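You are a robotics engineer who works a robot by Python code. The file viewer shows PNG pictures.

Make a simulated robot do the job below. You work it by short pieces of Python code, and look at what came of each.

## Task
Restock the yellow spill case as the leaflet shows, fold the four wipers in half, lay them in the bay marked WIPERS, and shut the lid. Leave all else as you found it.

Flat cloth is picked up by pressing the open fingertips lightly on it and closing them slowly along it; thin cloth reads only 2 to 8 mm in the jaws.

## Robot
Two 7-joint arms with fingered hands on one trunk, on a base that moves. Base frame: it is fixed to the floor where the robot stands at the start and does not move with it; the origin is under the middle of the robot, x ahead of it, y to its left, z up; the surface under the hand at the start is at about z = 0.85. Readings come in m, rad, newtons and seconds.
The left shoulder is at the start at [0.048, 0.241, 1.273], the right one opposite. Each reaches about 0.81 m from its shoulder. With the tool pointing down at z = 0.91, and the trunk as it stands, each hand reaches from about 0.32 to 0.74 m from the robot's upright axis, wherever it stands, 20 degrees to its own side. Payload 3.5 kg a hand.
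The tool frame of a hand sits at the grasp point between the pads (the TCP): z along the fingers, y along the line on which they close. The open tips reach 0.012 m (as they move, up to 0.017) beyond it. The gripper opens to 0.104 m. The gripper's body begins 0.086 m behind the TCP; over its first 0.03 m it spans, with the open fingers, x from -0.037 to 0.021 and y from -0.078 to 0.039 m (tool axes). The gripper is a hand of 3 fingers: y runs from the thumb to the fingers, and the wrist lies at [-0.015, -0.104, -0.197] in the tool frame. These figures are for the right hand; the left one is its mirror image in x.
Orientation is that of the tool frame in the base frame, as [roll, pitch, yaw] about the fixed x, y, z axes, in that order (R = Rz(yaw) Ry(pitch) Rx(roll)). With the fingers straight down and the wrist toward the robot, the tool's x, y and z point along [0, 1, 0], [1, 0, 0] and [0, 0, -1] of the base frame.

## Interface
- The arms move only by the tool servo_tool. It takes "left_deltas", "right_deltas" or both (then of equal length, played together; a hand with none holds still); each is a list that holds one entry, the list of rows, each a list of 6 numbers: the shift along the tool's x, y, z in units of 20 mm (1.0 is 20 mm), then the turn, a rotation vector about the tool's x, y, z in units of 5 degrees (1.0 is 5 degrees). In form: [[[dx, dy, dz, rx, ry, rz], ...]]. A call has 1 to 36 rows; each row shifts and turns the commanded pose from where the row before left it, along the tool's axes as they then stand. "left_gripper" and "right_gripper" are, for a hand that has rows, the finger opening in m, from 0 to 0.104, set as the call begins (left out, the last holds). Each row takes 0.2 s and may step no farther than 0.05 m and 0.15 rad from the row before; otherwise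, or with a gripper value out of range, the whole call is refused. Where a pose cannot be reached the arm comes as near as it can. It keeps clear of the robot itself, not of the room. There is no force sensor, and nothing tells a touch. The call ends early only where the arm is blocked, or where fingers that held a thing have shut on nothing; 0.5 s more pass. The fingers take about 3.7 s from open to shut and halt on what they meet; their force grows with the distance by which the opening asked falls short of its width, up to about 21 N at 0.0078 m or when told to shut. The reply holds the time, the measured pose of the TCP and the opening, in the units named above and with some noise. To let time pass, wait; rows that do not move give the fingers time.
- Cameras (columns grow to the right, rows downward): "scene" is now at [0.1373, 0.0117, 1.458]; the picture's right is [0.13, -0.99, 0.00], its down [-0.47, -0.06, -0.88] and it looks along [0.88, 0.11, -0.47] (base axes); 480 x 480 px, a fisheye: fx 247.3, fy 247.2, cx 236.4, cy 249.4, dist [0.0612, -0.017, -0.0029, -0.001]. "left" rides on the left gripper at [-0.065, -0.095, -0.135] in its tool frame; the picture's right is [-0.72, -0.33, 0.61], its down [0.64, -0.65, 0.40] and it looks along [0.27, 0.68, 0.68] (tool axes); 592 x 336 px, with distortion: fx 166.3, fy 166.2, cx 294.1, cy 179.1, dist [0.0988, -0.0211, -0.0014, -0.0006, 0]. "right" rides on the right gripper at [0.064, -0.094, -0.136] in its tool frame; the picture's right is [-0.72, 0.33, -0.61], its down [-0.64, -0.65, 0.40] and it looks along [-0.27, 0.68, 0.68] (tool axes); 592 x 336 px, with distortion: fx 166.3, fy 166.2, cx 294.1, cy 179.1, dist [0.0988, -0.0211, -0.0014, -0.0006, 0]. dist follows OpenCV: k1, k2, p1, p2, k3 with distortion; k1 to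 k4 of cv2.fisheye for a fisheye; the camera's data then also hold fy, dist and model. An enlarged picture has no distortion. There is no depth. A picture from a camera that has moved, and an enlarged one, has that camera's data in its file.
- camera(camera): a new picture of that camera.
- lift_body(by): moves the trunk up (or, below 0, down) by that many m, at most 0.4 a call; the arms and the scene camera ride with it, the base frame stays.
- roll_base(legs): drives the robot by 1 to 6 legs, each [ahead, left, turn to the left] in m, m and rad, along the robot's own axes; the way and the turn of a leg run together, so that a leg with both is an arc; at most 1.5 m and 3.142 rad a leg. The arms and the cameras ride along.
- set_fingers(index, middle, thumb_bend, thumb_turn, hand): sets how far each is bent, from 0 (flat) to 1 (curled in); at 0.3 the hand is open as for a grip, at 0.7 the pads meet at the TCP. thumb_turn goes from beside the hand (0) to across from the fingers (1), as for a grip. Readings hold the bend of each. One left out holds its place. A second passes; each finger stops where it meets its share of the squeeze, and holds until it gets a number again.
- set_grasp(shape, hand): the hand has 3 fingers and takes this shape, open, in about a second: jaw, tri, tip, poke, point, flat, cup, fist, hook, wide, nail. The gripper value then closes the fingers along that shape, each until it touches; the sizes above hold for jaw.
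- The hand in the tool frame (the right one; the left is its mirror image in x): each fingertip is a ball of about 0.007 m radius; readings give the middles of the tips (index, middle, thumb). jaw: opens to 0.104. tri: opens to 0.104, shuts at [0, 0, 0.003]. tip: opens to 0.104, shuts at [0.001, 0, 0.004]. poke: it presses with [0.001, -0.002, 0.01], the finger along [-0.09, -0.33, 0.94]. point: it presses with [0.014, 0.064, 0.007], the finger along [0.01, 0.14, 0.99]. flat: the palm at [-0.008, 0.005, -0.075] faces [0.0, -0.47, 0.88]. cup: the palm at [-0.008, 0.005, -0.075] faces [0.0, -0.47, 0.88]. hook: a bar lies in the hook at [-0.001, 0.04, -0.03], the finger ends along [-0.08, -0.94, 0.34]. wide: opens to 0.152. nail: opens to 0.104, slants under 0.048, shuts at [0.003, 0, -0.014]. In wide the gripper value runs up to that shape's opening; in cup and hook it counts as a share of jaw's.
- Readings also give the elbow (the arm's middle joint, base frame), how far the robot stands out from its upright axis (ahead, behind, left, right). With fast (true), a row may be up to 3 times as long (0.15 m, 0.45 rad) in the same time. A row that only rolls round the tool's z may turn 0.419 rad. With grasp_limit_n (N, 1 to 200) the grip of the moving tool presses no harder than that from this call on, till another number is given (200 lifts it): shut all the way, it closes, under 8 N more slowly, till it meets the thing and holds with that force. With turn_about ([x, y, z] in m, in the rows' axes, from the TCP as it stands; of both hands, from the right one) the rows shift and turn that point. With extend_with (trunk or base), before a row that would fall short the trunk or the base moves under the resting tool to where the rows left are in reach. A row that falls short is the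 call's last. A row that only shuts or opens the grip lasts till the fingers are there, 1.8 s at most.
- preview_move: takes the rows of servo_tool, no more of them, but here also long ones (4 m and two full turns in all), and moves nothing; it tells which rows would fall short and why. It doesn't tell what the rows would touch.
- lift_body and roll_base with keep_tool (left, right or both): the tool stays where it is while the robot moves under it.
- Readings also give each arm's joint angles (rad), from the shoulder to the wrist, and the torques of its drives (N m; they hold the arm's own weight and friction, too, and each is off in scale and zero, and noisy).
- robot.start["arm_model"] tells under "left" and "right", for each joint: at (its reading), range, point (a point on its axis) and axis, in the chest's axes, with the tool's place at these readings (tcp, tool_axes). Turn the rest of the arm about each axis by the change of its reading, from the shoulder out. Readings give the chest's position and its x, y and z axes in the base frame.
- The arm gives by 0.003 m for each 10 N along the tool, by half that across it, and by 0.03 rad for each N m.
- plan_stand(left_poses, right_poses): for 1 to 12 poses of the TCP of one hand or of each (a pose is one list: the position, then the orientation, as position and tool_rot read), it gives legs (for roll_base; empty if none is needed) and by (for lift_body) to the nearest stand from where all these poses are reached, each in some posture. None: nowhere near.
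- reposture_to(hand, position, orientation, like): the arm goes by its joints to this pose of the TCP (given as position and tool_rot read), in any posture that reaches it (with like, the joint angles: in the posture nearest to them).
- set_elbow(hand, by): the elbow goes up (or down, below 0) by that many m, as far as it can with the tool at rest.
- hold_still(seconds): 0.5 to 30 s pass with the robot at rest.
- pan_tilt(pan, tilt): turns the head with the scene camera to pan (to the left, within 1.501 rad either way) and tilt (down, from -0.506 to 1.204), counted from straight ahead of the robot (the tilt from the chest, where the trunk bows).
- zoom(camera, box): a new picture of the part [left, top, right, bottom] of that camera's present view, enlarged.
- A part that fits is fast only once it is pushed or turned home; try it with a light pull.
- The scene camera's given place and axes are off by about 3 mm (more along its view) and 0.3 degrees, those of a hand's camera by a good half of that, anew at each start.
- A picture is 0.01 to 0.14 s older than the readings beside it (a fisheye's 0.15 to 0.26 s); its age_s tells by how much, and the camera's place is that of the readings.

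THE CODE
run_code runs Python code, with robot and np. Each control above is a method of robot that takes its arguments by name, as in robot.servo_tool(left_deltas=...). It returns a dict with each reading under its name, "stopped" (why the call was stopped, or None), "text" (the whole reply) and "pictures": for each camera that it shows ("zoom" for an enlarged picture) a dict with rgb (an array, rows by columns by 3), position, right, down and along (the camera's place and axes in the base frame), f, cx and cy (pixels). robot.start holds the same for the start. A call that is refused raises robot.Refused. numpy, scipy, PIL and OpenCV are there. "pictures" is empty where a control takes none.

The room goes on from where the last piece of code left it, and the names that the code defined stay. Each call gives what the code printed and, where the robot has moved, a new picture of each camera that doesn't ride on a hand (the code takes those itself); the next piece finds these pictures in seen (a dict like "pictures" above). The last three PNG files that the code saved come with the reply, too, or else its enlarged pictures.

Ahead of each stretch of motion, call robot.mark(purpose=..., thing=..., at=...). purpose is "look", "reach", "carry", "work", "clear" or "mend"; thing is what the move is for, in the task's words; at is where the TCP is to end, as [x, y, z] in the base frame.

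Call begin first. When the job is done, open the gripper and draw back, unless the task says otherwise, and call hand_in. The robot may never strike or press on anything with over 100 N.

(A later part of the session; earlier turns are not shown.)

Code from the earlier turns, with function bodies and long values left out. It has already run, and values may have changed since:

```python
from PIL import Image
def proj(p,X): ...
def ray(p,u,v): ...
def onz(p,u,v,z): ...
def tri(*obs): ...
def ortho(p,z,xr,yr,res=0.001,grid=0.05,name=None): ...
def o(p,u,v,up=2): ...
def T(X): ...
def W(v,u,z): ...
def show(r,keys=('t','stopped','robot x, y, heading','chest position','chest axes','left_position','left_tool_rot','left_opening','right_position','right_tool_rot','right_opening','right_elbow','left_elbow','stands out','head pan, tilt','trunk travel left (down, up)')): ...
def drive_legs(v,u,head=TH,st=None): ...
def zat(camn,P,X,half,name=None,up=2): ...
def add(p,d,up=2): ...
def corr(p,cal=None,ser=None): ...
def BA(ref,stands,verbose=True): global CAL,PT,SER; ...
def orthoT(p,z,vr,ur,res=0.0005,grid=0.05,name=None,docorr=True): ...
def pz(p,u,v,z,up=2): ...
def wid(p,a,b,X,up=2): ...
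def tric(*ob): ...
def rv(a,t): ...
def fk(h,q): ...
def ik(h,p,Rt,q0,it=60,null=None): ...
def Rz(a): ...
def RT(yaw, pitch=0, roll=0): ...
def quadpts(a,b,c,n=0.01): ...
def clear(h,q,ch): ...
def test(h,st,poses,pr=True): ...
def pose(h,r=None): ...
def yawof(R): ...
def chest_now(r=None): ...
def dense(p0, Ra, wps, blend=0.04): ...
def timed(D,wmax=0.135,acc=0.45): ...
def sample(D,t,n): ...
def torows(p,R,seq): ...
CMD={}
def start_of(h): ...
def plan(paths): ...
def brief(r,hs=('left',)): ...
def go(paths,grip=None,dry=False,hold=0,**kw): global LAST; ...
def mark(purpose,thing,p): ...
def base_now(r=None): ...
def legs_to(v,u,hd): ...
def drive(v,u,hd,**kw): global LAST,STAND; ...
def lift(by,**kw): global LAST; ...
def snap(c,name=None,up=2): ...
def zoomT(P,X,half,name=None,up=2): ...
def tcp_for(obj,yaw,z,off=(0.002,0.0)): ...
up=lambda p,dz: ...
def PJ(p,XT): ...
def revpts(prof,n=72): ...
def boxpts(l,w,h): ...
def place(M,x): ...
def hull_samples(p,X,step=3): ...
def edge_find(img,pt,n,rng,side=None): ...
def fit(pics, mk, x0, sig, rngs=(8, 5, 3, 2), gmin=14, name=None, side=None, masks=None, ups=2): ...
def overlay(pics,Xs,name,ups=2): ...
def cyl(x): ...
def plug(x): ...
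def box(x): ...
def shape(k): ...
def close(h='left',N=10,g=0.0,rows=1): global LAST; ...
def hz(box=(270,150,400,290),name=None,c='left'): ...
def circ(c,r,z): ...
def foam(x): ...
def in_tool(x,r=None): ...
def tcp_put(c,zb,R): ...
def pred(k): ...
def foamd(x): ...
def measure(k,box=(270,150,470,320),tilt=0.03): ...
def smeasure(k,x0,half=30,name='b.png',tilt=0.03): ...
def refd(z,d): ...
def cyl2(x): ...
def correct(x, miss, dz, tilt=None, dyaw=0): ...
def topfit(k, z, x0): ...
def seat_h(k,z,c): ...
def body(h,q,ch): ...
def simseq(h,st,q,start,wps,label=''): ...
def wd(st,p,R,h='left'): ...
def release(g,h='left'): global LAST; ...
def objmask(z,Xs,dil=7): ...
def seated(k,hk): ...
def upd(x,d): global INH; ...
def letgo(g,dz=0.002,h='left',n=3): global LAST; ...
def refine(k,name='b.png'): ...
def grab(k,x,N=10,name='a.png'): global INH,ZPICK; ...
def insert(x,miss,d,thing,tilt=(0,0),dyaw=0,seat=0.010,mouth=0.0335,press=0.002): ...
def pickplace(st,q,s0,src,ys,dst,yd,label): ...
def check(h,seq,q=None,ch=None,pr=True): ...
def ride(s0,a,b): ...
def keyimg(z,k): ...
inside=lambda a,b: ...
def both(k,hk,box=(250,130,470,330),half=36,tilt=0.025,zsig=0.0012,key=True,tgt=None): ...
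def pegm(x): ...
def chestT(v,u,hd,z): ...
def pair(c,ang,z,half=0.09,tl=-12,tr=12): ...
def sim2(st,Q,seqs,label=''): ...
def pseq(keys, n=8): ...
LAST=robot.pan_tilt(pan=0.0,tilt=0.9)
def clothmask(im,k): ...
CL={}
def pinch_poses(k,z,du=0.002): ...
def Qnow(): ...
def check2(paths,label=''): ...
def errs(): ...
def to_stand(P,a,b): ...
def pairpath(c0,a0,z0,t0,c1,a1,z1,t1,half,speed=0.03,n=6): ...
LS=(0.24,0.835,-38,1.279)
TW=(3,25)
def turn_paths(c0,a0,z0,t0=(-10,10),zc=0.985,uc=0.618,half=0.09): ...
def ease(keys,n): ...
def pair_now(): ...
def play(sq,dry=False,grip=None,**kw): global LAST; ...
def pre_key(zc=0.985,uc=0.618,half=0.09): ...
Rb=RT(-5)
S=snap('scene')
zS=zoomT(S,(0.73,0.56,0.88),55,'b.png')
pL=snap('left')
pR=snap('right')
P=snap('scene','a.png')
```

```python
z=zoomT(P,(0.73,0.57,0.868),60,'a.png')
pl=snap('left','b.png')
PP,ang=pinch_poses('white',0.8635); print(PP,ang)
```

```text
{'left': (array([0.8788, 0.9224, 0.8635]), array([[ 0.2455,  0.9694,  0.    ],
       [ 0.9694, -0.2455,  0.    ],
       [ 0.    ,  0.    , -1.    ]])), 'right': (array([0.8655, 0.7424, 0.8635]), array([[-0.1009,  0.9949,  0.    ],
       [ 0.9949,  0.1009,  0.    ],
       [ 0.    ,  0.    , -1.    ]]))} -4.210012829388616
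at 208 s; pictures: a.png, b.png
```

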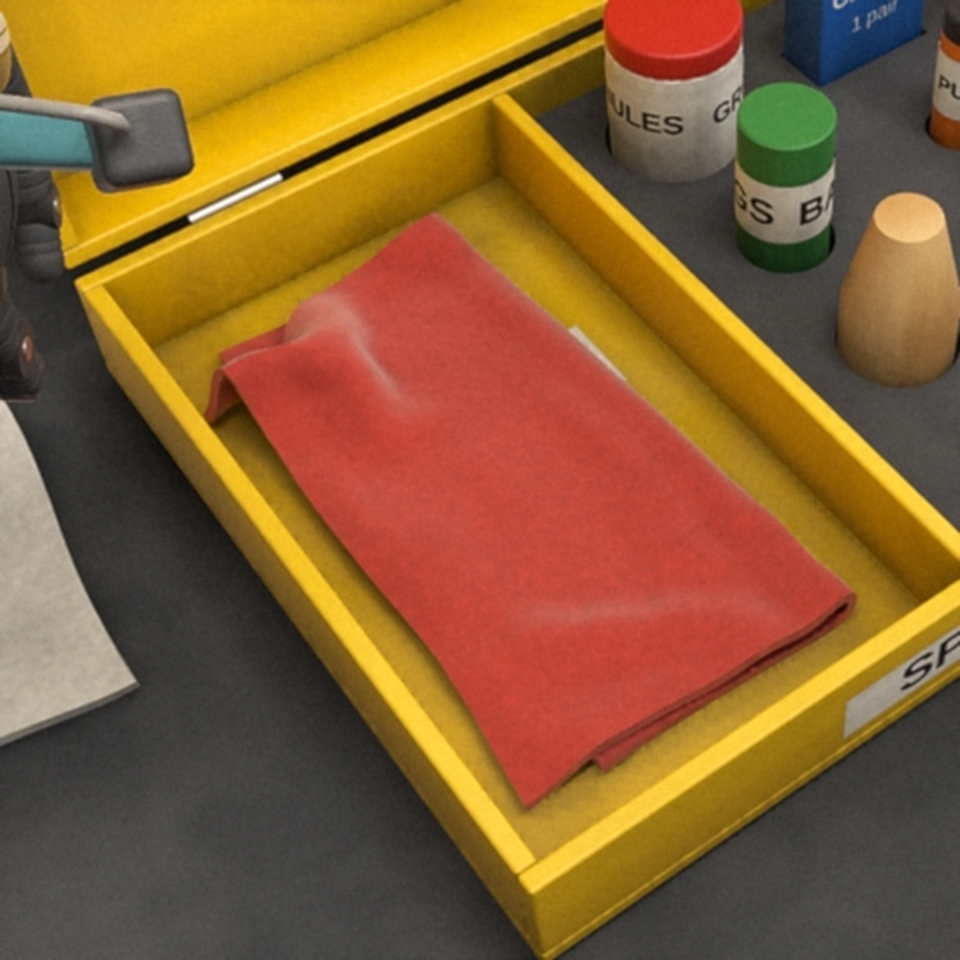

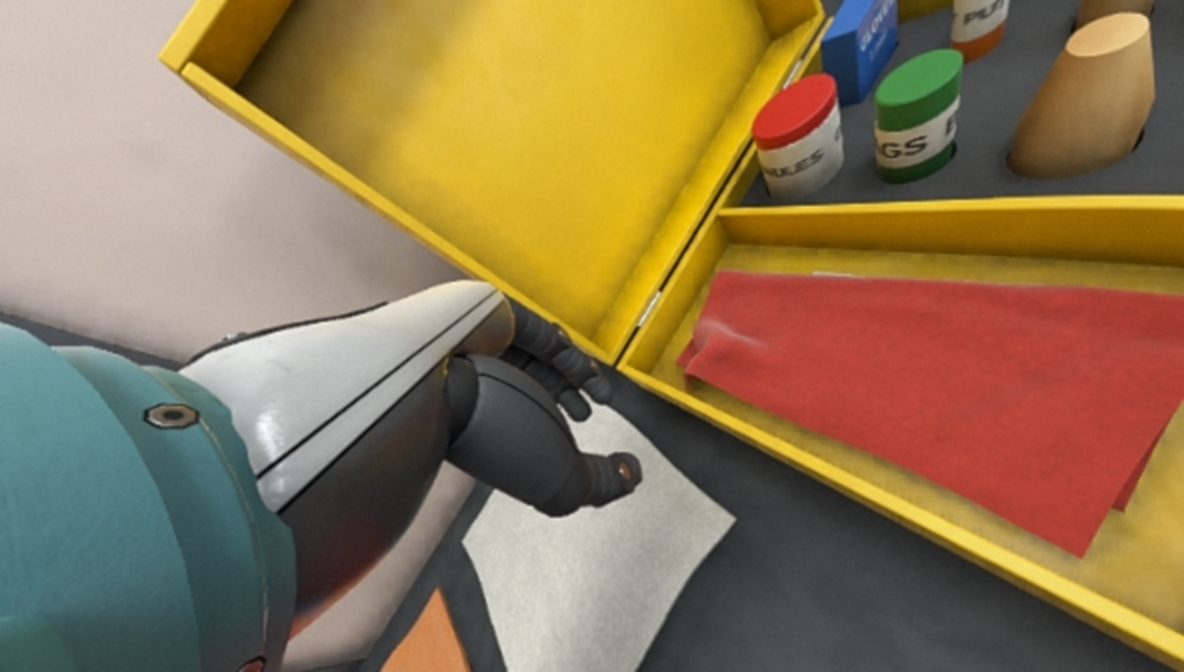

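```python
B0=(*base_now()[0],base_now()[1],1.279)
for st in [(0.24,0.835,0,1.279),(0.24,0.835,-8,1.279),(0.24,0.835,-15,1.279)]:
    S=to_stand({h:pose(h) for h in ('left','right')},B0,st)
    print(st,{h:(S[h][0],yawof(S[h][1])) for h in S})
    PP,ang=pinch_poses('white',0.8635)
    seqs={}
    for h in S:
        D=dense(*S[h],[(up(PP[h][0],0.05),PP[h][1],0.04),(PP[h][0],PP[h][1],0.02),(up(PP[h][0],0.135),PP[h][1],0.03)],0.01)
        seqs[h]=sample(D,timed(D),24)
    Q=sim2(st,Qnow(),seqs,'reach')
    PR=to_stand(pair((0.7225,0.618),-90,0.985,0.09,*TW),LS,st); cR=(PR['left'][0]+PR['right'][0])[:2]/2
    k1=(*cR,-90-LS[2]+st[2],0.985,0.09,*TW); k0=(0.872,0.832,ang,0.9985,0.09,-10,10)
    print(k1)
    Q=sim2(st,Q,ease([k0,k1],14),'turn')
    Q=sim2(LS if len(LS)==4 else (*LS,1.279),Q,ease([(0.7225,0.618,-90,0.985,.09,*TW),(0.7225,0.56,-90,0.955,.09,*TW),(0.725,0.523,-90,0.90,.09,*TW)],10),'lay')
print(LS)
```

```text
(0.24, 0.835, 0, 1.279) {'left': (array([0.7362, 1.0457, 1.0204]), np.float64(12.622622639496857)), 'right': (array([0.6761, 0.6963, 1.0406]), np.float64(12.678910424084334))}
reach    ik 0.000 0.000 env 0.056 arms 0.033 j6 L 0.88..1.69 R 0.77..1.25 L [ 1.2  0.3 -1.   1.2  0.7 -1.2  0.5] R [ 1.6  0.4 -1.7  1.3 -2.2  1.  -2.1]
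(np.float64(0.7538137287609112), np.float64(0.9610583283119715), -52, 0.985, 0.09, 3, 25)
turn     ik 0.000 0.000 env 0.071 arms 0.033 j6 L 1.13..1.20 R 1.03..1.80 L [ 1.1  0.6 -0.9  1.3  1.2 -1.1 -0.4] R [ 1.5 -0.1 -1.7  1.5 -2.3  1.8 -1.1]
lay      ik 0.000 0.000 env 0.041 arms 0.041 j6 L 0.92..1.13 R 1.52..1.78 L [ 1.2  0.1 -0.9  0.6  1.2 -0.9 -0.7] R [ 1.4  0.  -1.8  1.4 -2.4  1.5 -1.1]
(0.24, 0.835, -8, 1.279) {'left': (array([0.7607, 0.9746, 1.0204]), np.float64(4.622622639496856)), 'right': (array([0.6526, 0.637 , 1.0406]), np.float64(4.678910424084334))}
reach    ik 0.000 0.000 env 0.049 arms 0.033 j6 L 0.96..1.69 R 0.70..1.25 L [ 1.1  0.5 -0.9  1.4  0.6 -1.3  0.6] R [ 1.5  0.1 -1.7  1.  -2.1  0.9 -2.2]
(np.float64(0.7663572573259916), np.float64(0.8883224873787767), -60, 0.985, 0.09, 3, 25)
turn     ik 0.000 0.000 env 0.067 arms 0.033 j6 L 1.12..1.26 R 0.98..1.79 L [ 1.1  0.6 -0.9  1.3  1.2 -1.1 -0.4] R [ 1.5 -0.1 -1.7  1.5 -2.3  1.8 -1. ]
lay      ik 0.000 0.000 env 0.041 arms 0.041 j6 L 0.91..1.13 R 1.51..1.77 L [ 1.2  0.2 -0.9  0.6  1.2 -0.9 -0.7] R [ 1.4  0.  -1.8  1.4 -2.4  1.5 -1.1]
(0.24, 0.835, -15, 1.279) {'left': (array([0.7739, 0.9101, 1.0204]), np.float64(-2.3773773605031434)), 'right': (array([0.6253, 0.5881, 1.0406]), np.float64(-2.3210895759156642))}
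reach    ik 0.000 0.210 env 0.022 arms 0.037 j6 L 1.01..1.69 R 0.59..1.25 L [ 1.   0.7 -0.8  1.6  0.7 -1.3  0.7] R [ 1.6 -0.4 -1.4  0.1 -1.4  0.9 -3. ]
(np.float64(0.7689322466729749), np.float64(0.823778216296895), -67, 0.985, 0.09, 3, 25)
turn     ik 0.000 0.920 env 0.047 arms 0.043 j6 L 1.12..1.29 R 0.94..1.98 L [ 1.1  0.6 -0.9  1.3  1.2 -1.1 -0.4] R [ 2.3 -0.4 -1.   0.1 -1.1  1.6 -3. ]
lay      ik 0.000 1.157 env 0.041 arms 0.004 j6 L 0.91..1.13 R 0.98..1.99 L [ 1.2  0.2 -0.9  0.6  1.2 -0.9 -0.7] R [ 2.9 -0.4 -1.6  0.1 -1.6  2.  -3. ]
(0.24, 0.835, -38, 1.279)
at 208 s; pictures: none, as the robot has not moved
```

```python
z1=zoomT(P,(0.83,0.61,0.872),22,'a.png')
z2=zoomT(pl,(0.83,0.61,0.872),22,'b.png')
pr=snap('right'); z3=zoomT(pr,(0.83,0.61,0.872),22,'c.png')
```

```text
at 208 s; pictures: a.png, b.png, c.png
```

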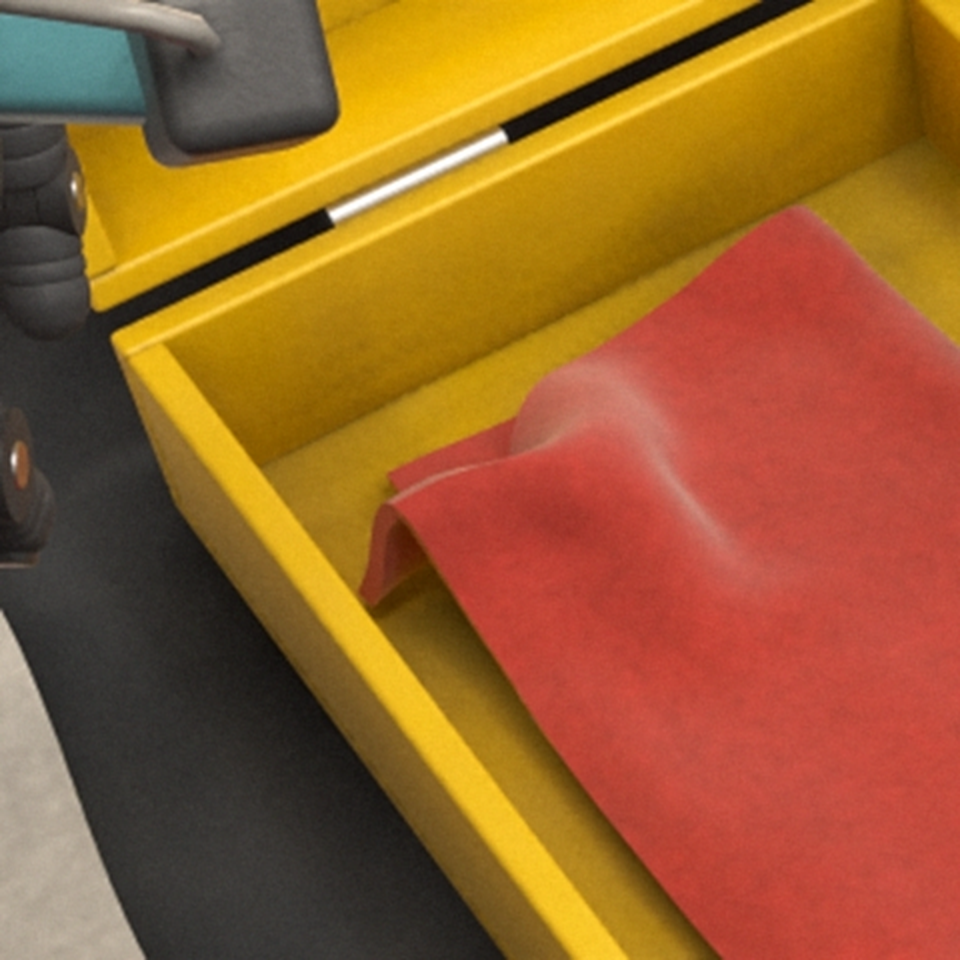

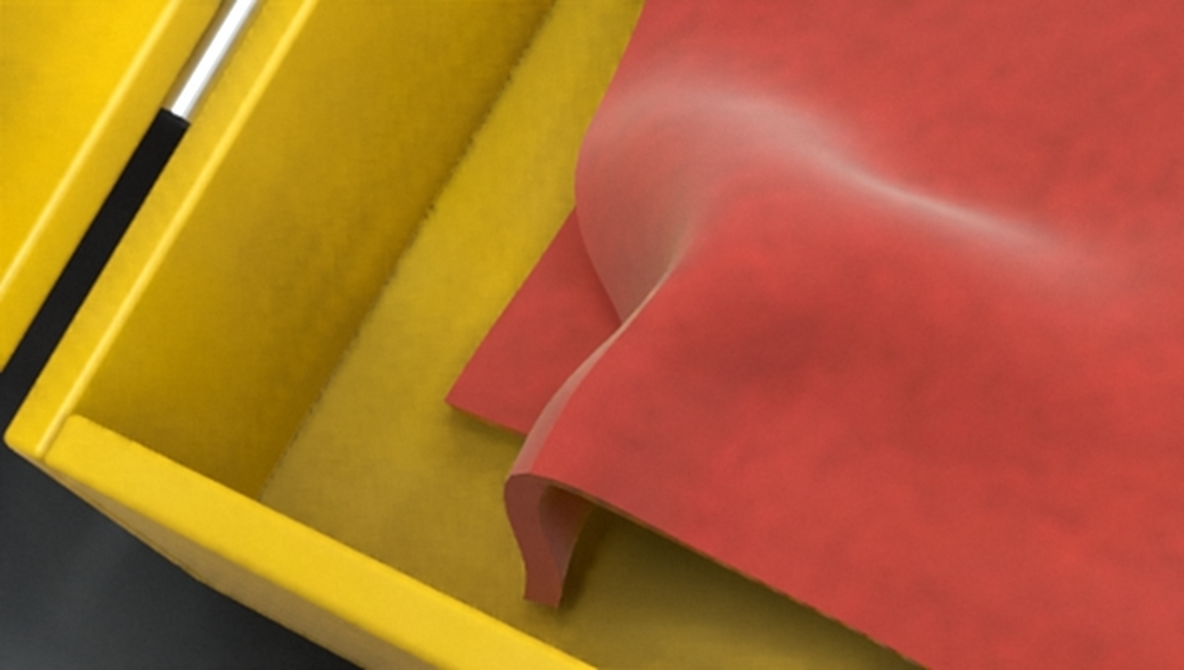

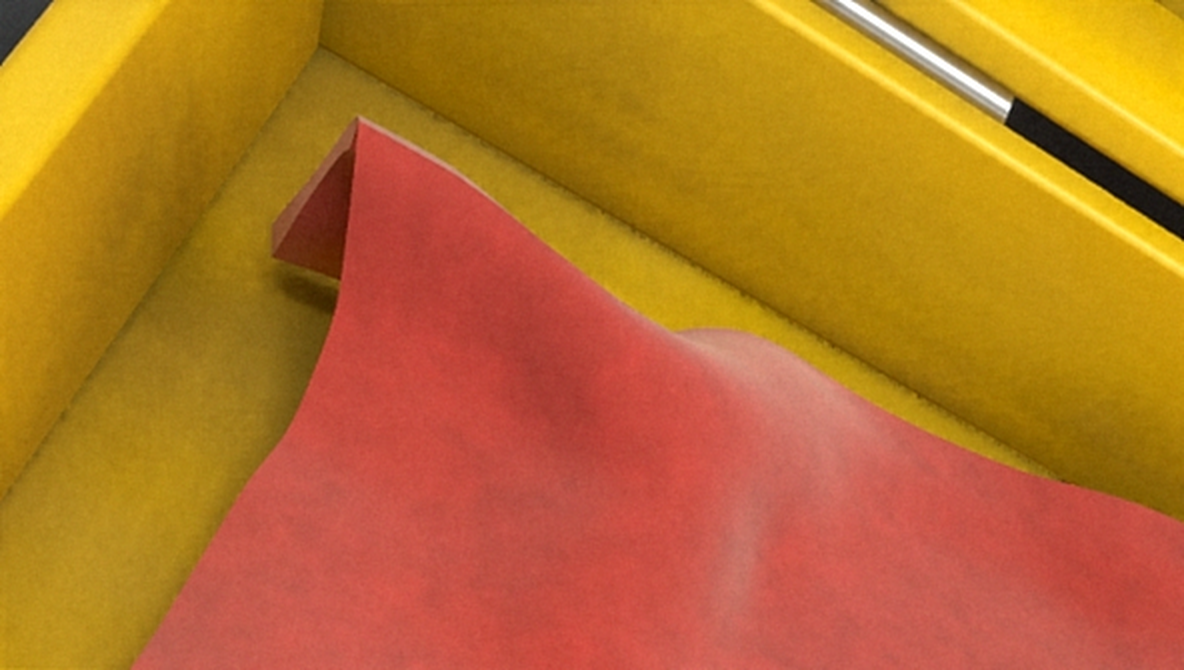

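```python
print('tip',tric(o(z1,370,598),o(z2,540,602),o(z3,273,243)))
print('bend',tric(o(z1,390,503),o(z2,520,476),o(z3,358,120)))
print('bot corner',tric(o(z1,390,473),o(z2,447,400)))
print('edge cross', pz(z2,575,210,0.866),pz(z1,515,420,0.866))
print('foot8',pz(z2,620,322,0.868))
print('bay corner',pz(z3,318,45,0.861),pz(z2,260,498,0.861),pz(z1,262,466,0.861))
print('hump',tric(o(z1,590,400),o(z2,720,130)), tric(o(z1,680,490),o(z2,880,190),o(z3,760,490)))
for px in [(600,510),(700,560),(800,610),(900,655)]: print('edge',[pz(z2,*px,z)[:2] for z in (0.866,0.875,0.885)])
for px in [(345,280),(290,435),(240,495),(140,660)]: print('edgeR',[pz(z3,*px,z)[:2] for z in (0.866,0.875,0.885)])
```

```text
tip (array([0.8203, 0.644 , 0.868 ]), [0.0012, 0.0006, 0.0009])
bend (array([0.8139, 0.6357, 0.8973]), [0.001, 0.0004, 0.0008])
bot corner (array([0.8461, 0.6252, 0.871 ]), [0.0005, 0.0005])
edge cross [0.8475 0.5934 0.866 ] [0.8481 0.5954 0.866 ]
foot8 [0.8313 0.6065 0.868 ]
bay corner [0.8722 0.6543 0.861 ] [0.8719 0.6475 0.861 ] [0.8734 0.6427 0.861 ]
hump (array([0.811 , 0.5908, 0.9022]), [0.0008, 0.0008]) (array([0.7997, 0.5832, 0.8831]), [0.0033, 0.0016, 0.0027])
edge [array([0.8211, 0.6302]), array([0.8158, 0.6318]), array([0.8099, 0.6337])]
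edge [array([0.8058, 0.6309]), array([0.8009, 0.6325]), array([0.7956, 0.6344])]
edge [array([0.7914, 0.6316]), array([0.787 , 0.6332]), array([0.7822, 0.635 ])]
edge [array([0.7783, 0.6317]), array([0.7744, 0.6333]), array([0.7699, 0.6351])]
edgeR [array([0.8219, 0.6366]), array([0.8108, 0.6343]), array([0.7985, 0.6317])]
edgeR [array([0.7883, 0.6329]), array([0.7782, 0.6307]), array([0.7669, 0.6283])]
edgeR [array([0.7736, 0.634 ]), array([0.7639, 0.6317]), array([0.7531, 0.6293])]
edgeR [array([0.7391, 0.6337]), array([0.7304, 0.6315]), array([0.7207, 0.6291])]
at 208 s; pictures: none, as the robot has not moved
```

```python
for yw in (0,-10,-20):
    Rr=RT(yw); yv=Rr[:,1]
    def tcp(f,z): return np.array([f[0],f[1],z])-0.022*yv
    path=[(tcp((0.826,0.622),0.945),Rr,0.035,0.02),(tcp((0.821,0.62),0.909),Rr,0.012,0.004),(tcp((0.805,0.62),0.897),Rr,0.008,0.006),(tcp((0.798,0.62),0.8785),Rr,0.006)]
    go({'left':path},dry=True)
```

```text
left n 13 ik 0.000 leaf 0.309(8) lid 0.021(5) j6max -1.59 elb [0.63 0.91 1.07] q [ 0.84  0.28 -1.    1.38  0.12 -1.59  1.46]
every row is in reach
left fingertips at the last pose, as now bent (base frame): [[0.982, 0.222, 0.875], [0.99, 0.238, 0.875], [0.944, 0.247, 0.876]]
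left n 13 ik 0.000 leaf 0.330(8) lid 0.021(5) j6max -1.49 elb [0.64 0.93 1.07] q [ 0.82  0.35 -1.    1.47  0.16 -1.49  1.33]
every row is in reach
left fingertips at the last pose, as now bent (base frame): [[0.982, 0.223, 0.875], [0.991, 0.237, 0.875], [0.948, 0.254, 0.876]]
left n 13 ik 0.000 leaf 0.352(8) lid 0.022(5) j6max -1.39 elb [0.64 0.95 1.07] q [ 0.8   0.42 -0.99  1.52  0.22 -1.39  1.18]
every row is in reach
left fingertips at the last pose, as now bent (base frame): [[0.981, 0.224, 0.875], [0.992, 0.236, 0.875], [0.953, 0.26, 0.876]]
at 208 s; pictures: scene
```

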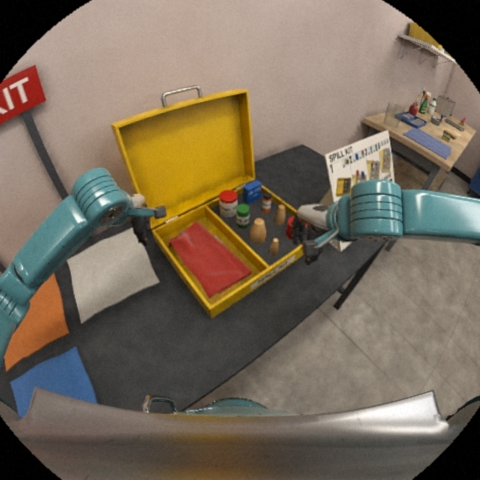

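```python
Rr=RT(-8); yv=Rr[:,1]
path=[(tcp((0.826,0.621),0.945),Rr,0.035,0.02),(tcp((0.821,0.619),0.909),Rr,0.012,0.004),(tcp((0.805,0.619),0.897),Rr,0.008,0.006),(tcp((0.798,0.619),0.8785),Rr,0.006)]
mark('work','red wiper',path[-1][0])
go({'left':path}); print(pose('left')[0]-CMD['left'][0])
P=snap('scene'); pl=snap('left'); pr=snap('right')
z1=zoomT(P,(0.80,0.61,0.872),26,'a.png'); z2=zoomT(pl,(0.80,0.62,0.872),45,'b.png'); z3=zoomT(pr,(0.80,0.61,0.872),26,'c.png')
```

```text
t 211.2 stopped=None | left [0.7768 0.6222 0.8796] yaw -8.0 zax [ 0.004  0.001 -1.   ] open 0.0313 elbow [0.64 0.93 1.07]
[0.0006 0.0002 0.0011]
at 211 s; pictures: scene, a.png, b.png, c.png
```

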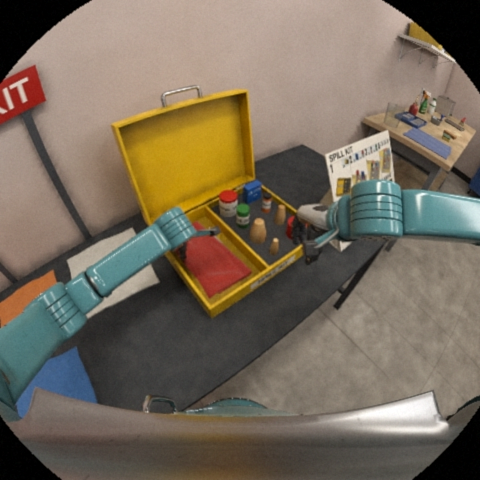

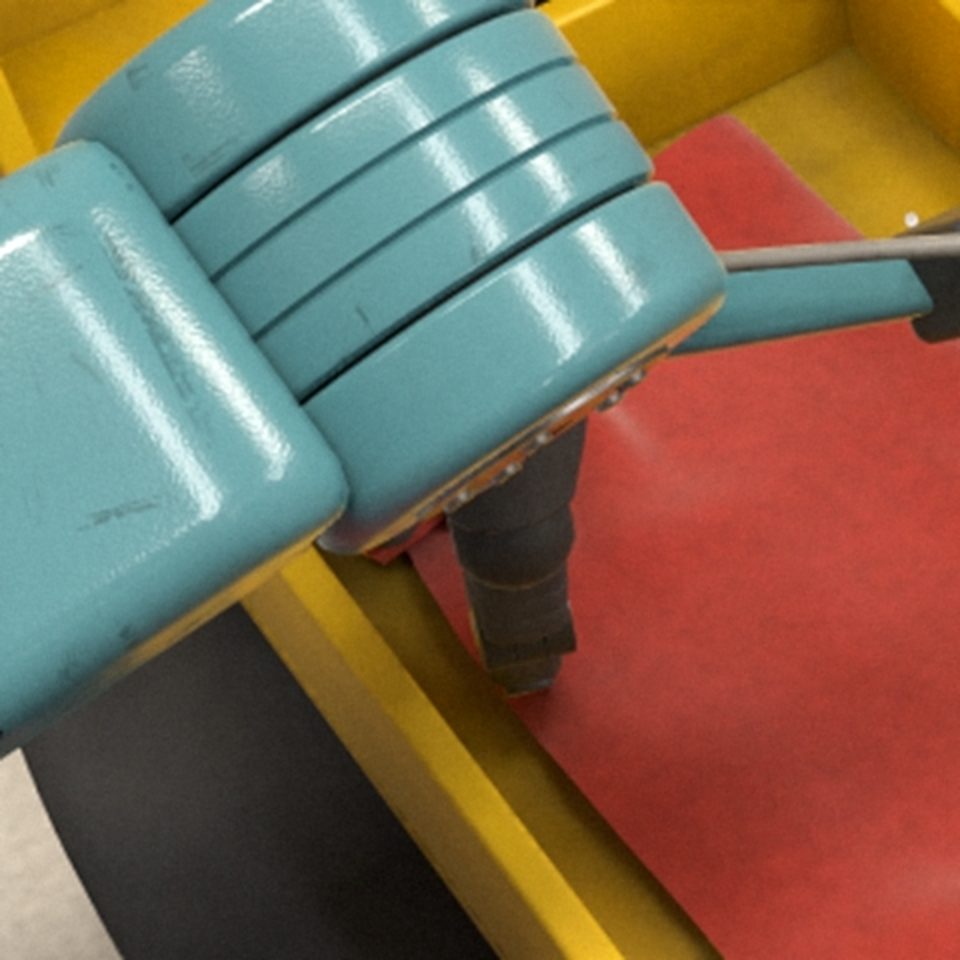

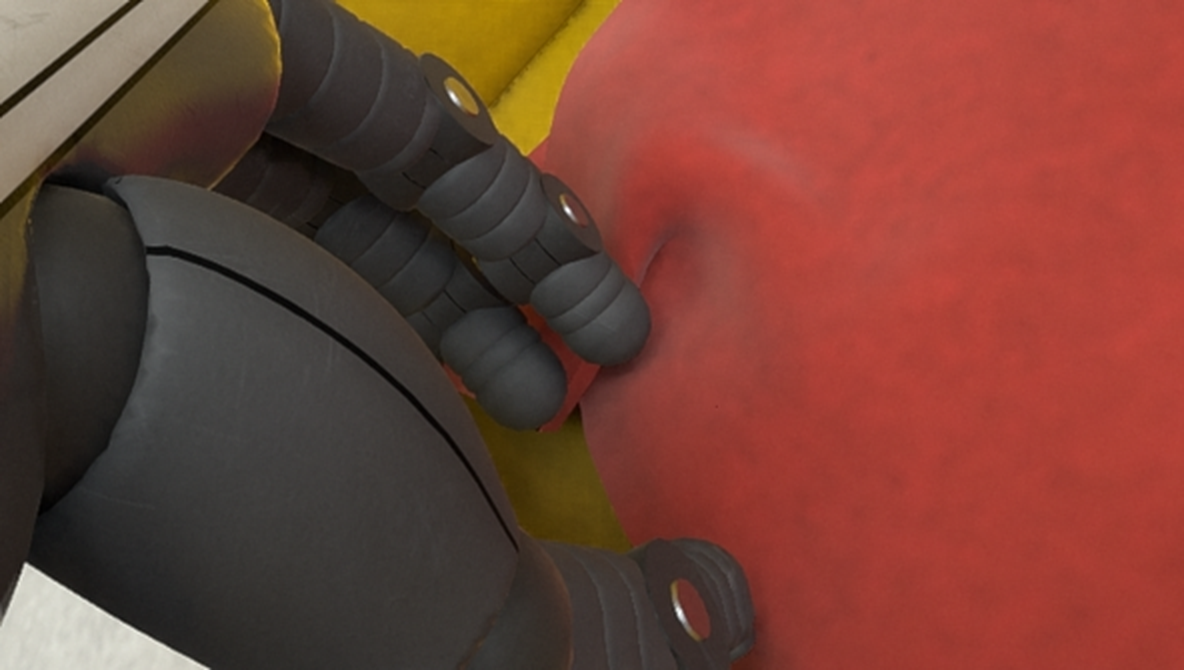

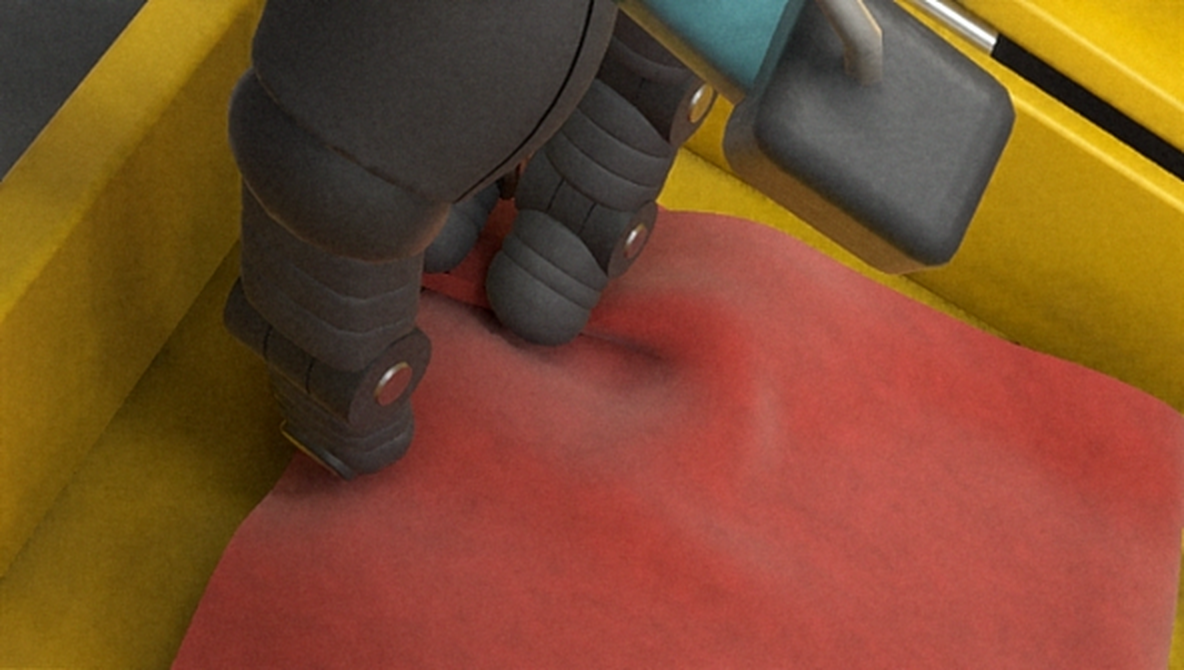

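```python
pc,Rc=CMD['left']; tgt=pc+0.0135*Rc[:,1]+[0,0,-0.0005]
mark('work','red wiper',tgt)
seq=[(pc+(tgt-pc)*min(1,t/5),Rc) for t in range(1,7)]
play({'left':seq},grip={'left':0.058})
pl=snap('left'); pr=snap('right')
z2=zoomT(pl,(0.81,0.62,0.872),45,'b.png'); z3=zoomT(pr,(0.81,0.61,0.872),26,'c.png')
```

```text
t 212.9 stopped=None | left [0.7906 0.6204 0.8786] yaw -8.0 zax [ 0.004  0.001 -1.   ] open 0.0418 elbow [0.64 0.93 1.08]
at 213 s; pictures: scene, b.png, c.png
```

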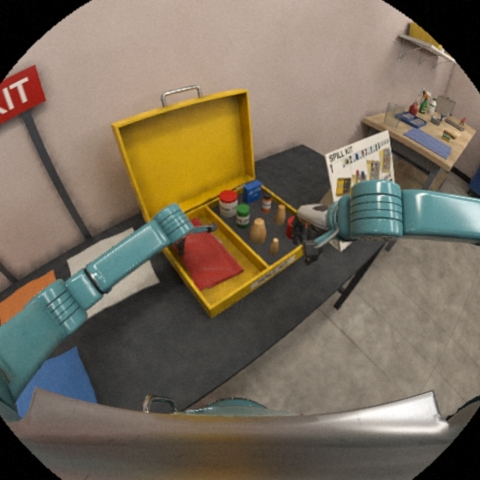

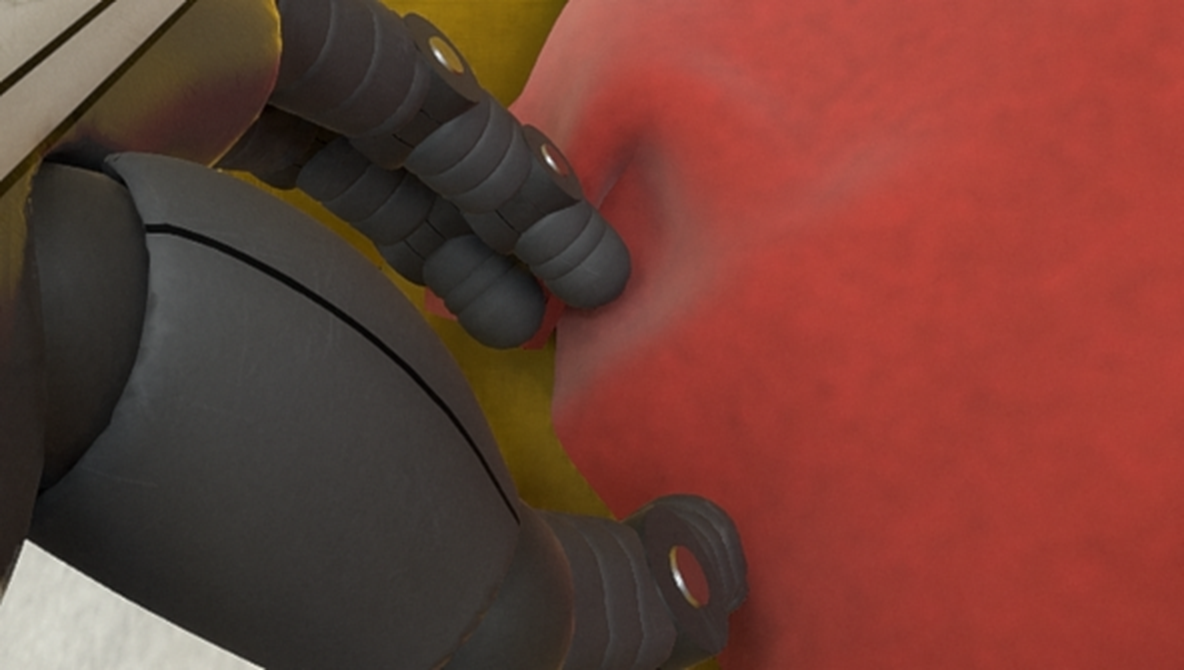

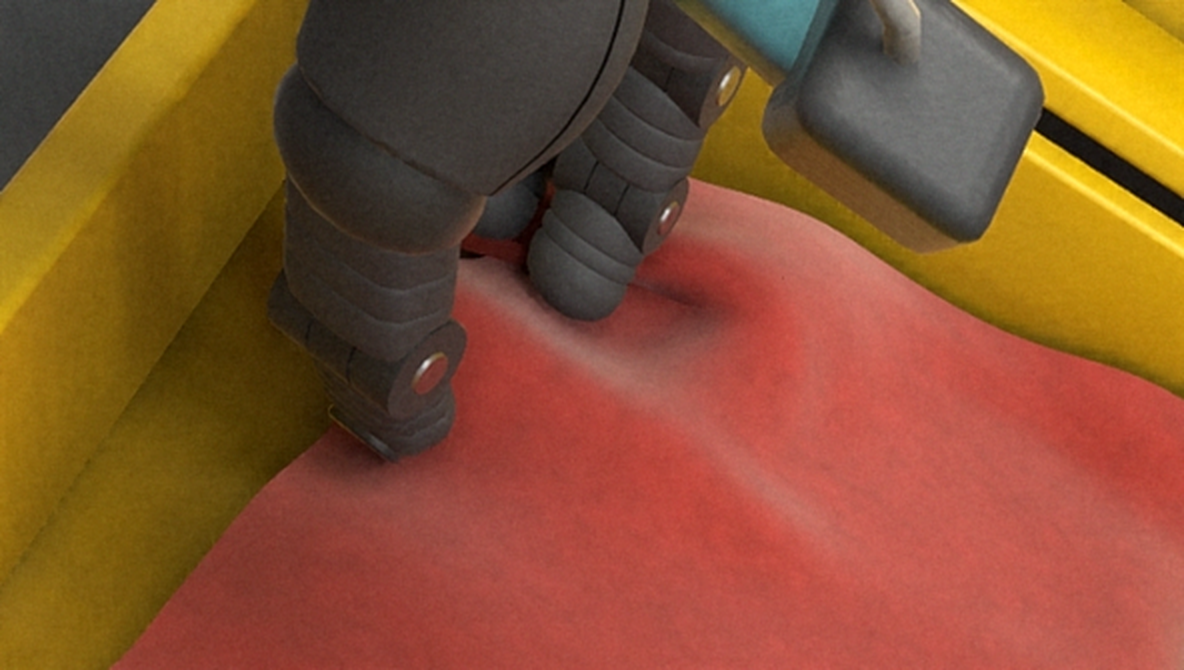

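```python
print(LAST['left_fingertips'],LAST['left_bend'])
pc,Rc=CMD['left']; tgt=np.array([0.775,0.65,0.985])
mark('clear','red wiper',tgt)
go({'left':[(up(pc,0.04),Rc,0.02,0.015),(tgt,RT(-25),0.035)]},grip={'left':0.036})
P=snap('scene'); pl=snap('left'); pr=snap('right')
z1=zoomT(P,(0.75,0.58,0.872),55,'a.png'); z2=zoomT(pl,(0.82,0.60,0.872),40,'b.png'); z3=zoomT(pr,(0.76,0.58,0.872),55,'c.png')
```

```text
[[-0.006, 0.0307, 0.0033], [0.0107, 0.0336, 0.0031], [-0.0012, -0.0197, 0.0017]] [0.52, 0.5, 0.59, 1.0]
STOPPED t: 214.2
left_position: [0.9774, 0.2416, 0.9374]
left_tool_rot: [3.136, -0.002, 0.911]
left_opening: 0.0356
left_shape: jaw
left_bend: [0.56, 0.56, 0.56, 1.0]
left_fingertips: [[-0.0063, 0.0251, 0.0046], [0.0114, 0.0256, 0.0042], [-0.0002, -0.0255, 0.003]]
left_joint angles: [0.89, 0.415, -0.958, 1.597, 0.253, -1.59, 1.244]
left_joint torques: [13.57, -0.24, 3.95, 3.36, -0.33, 0.17, -0.02]
left_elbow: [0.992, 0.58, 1.094]
right_position: [0.6462, 0.2081, 1.0403]
right_tool_rot: [-3.14, -0.005, 0.703]
right_opening: 0.0371
right_shape: jaw
right_bend: [0.55, 0.56, 0.55, 1.0]
right_fingertips: [
t 214.2 stopped=stopped in row 4 (left hand): the held thing left the tool; the commanded pose is now the measured one | left [0.7859 0.6293 0.9374] yaw -13.0 zax [ 0.006  0.001 -1.   ] open 0.0356 elbow [0.66 0.94 1.09]
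Traceback (most recent call last):
  File "code100", line 4, in <module>
    go({'left':[(up(pc,0.04),Rc,0.02,0.015),(tgt,RT(-25),0.035)]},grip={'left':0.036})
    ~~^^^^^^^^^^^^^^^^^^^^^^^^^^^^^^^^^^^^^^^^^^^^^^^^^^^^^^^^^^^^^^^^^^^^^^^^^^^^^^^^
  File "code16", line 76, in go
    brief(r,tuple(seqs)); raise RuntimeError('stopped')
                          ^^^^^^^^^^^^^^^^^^^^^^^^^^^^^
RuntimeError: stopped
at 214 s; pictures: scene
```

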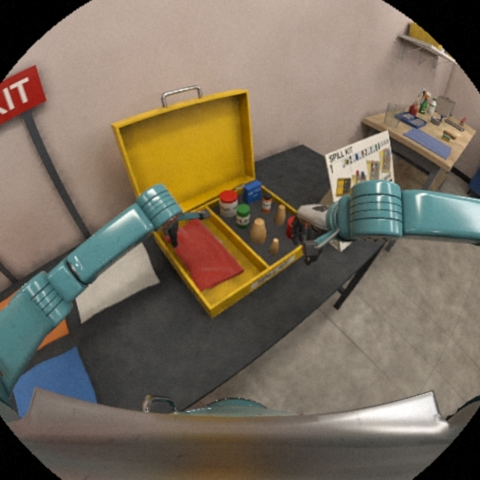

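```python
P=snap('scene'); pl=snap('left'); pr=snap('right')
z1=zoomT(P,(0.75,0.58,0.872),55,'a.png'); z2=zoomT(pl,(0.82,0.60,0.872),55,'b.png'); z3=zoomT(pr,(0.76,0.58,0.872),55,'c.png')
```

```text
at 214 s; pictures: a.png, b.png, c.png
```

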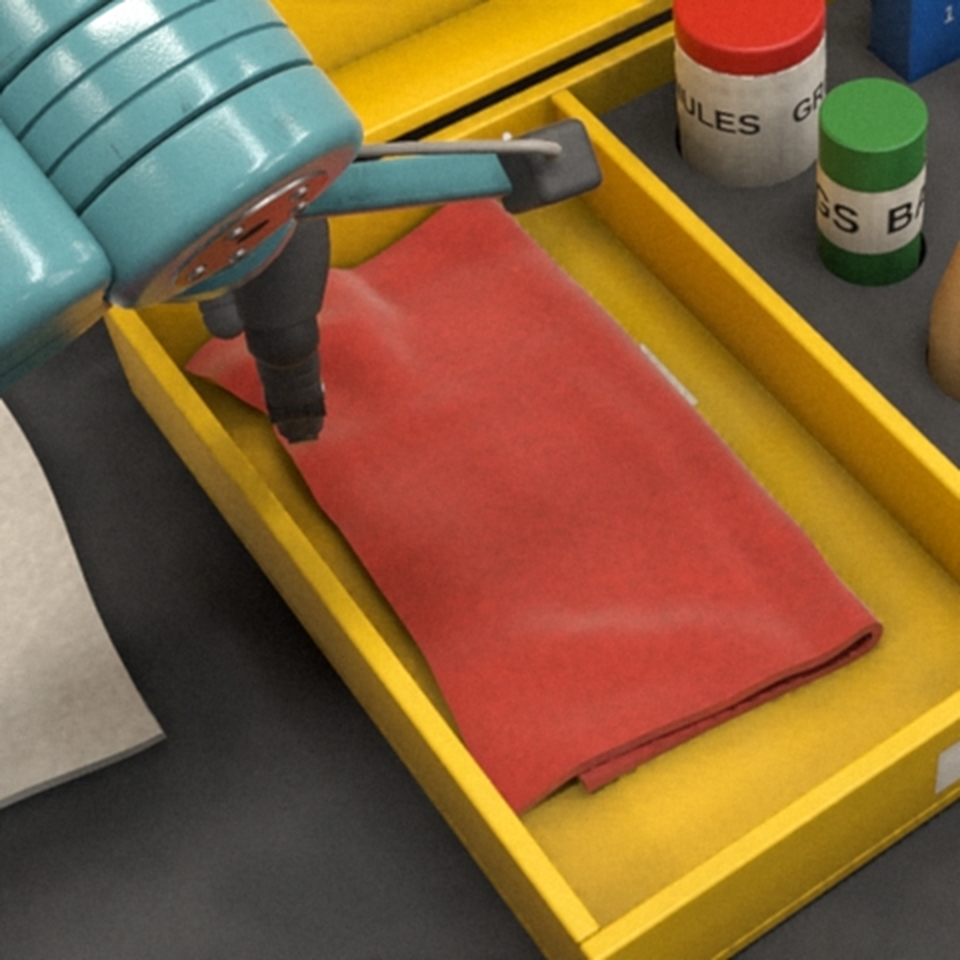

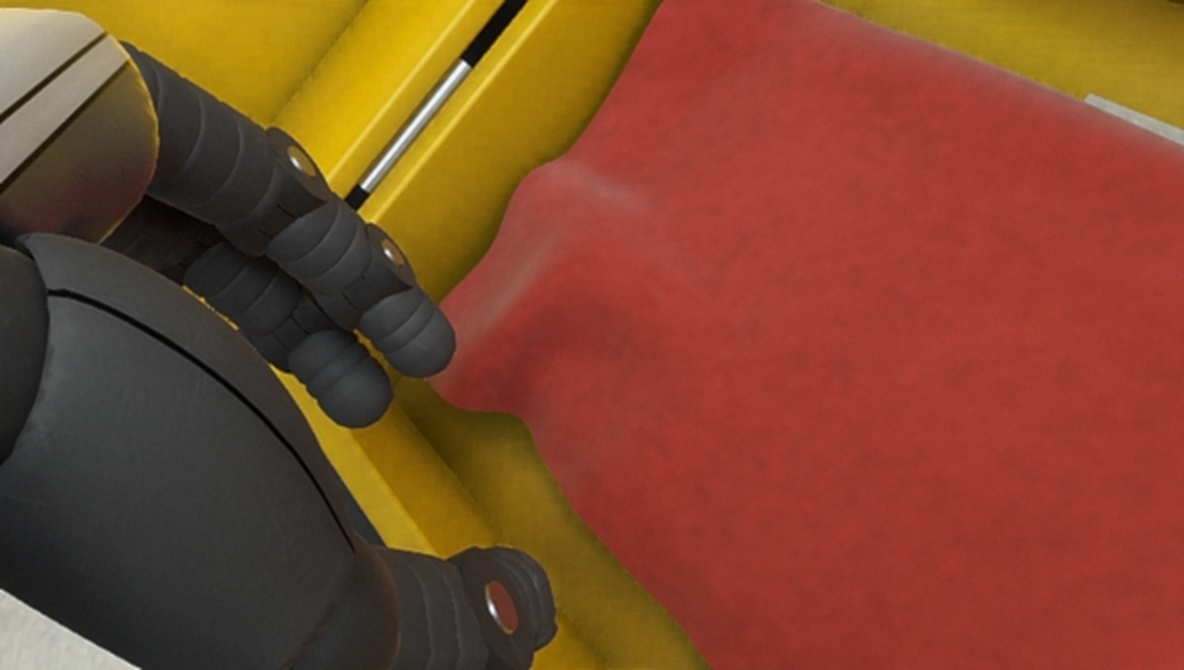

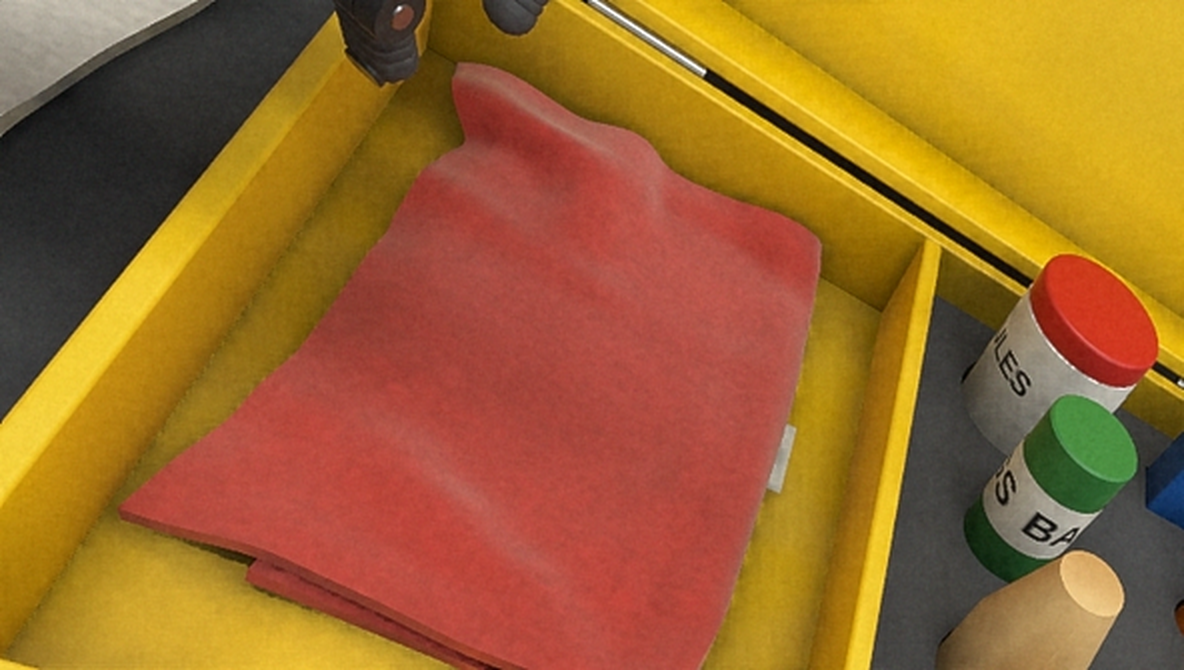

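```python
print('near top',pz(z3,122,512,0.866),'near bot',tric(o(z1,590,790),o(z3,248,580)),'crease near',pz(z1,880,630,0.868),'crease far',pz(z3,820,240,0.872), 'far top',tric(o(z1,188,368),o(z3,458,63)))
Rr=RT(-25)
a=np.array([0.675,0.578,0.8785]); b=a+[-0.032,-0.010,0]
path=[(up(a,0.035)+[0.005,0,0],Rr,0.035,0.015),(a,Rr,0.012,0.0),(b,Rr,0.009,0.0),(up(b,0.04),Rr,0.02,0.02),(np.array([0.66,0.60,1.0]),RT(-38),0.04)]
go({'left':path},dry=True); check2({'left':path,'right':[(*start_of('right'),0.04)]})
```

```text
near top [0.637 0.649 0.866] near bot (array([0.6306, 0.6214, 0.8656]), [0.0006, 0.0006]) crease near [0.6221 0.5128 0.868 ] crease far [0.8783 0.5121 0.872 ] far top (array([0.8655, 0.6421, 0.8672]), [0.0008, 0.0008])
left n 16 ik 0.000 leaf 0.306(10) lid 0.053(0) j6max -1.52 elb [0.65 0.93 1.1 ] q [ 0.92  0.37 -1.01  1.97  0.37 -1.74  1.07]
every row is in reach
left fingertips at the last pose, as now bent (base frame): [[0.857, 0.243, 0.996], [0.872, 0.251, 0.996], [0.839, 0.291, 0.997]]
         ik 0.000 0.000 env 0.053 arms 0.051 j6 L 1.52..1.74 R 1.27..1.27 L [ 0.9  0.4 -1.   2.   0.4 -1.7  1.1] R [ 1.6  0.8 -1.7  2.3 -2.3  1.3 -1.8]
at 214 s; pictures: scene
```

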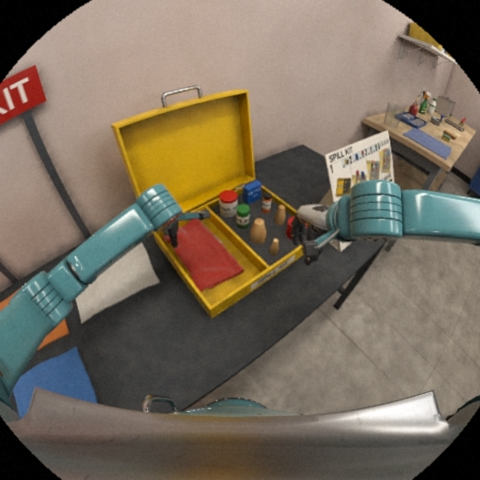

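```python
mark('mend','red wiper',b)
path=[(up(a,0.035)+[0.005,0,0],Rr,0.035,0.015),(a,Rr,0.012,0.0),(b,Rr,0.009,0.0)]
go({'left':path})
tgt=np.array([0.73,0.60,1.0]); mark('clear','red wiper',tgt)
go({'left':[(up(b,0.03),Rr,0.02,0.015),(tgt,RT(-45),0.04)]})
P=snap('scene'); pl=snap('left'); pr=snap('right')
z1=zoomT(P,(0.73,0.57,0.872),55,'a.png'); z3=zoomT(pr,(0.73,0.57,0.872),65,'c.png')
```

```text
t 216.9 stopped=None | left [0.6435 0.5681 0.8791] yaw -24.7 zax [-0.001 -0.005 -1.   ] open 0.0364 elbow [0.6  0.9  1.05]
t 218.5 stopped=None | left [0.7296 0.6001 1.001 ] yaw -45.2 zax [-0.    -0.003 -1.   ] open 0.0364 elbow [0.68 0.95 1.12]
at 219 s; pictures: scene, a.png, c.png
```

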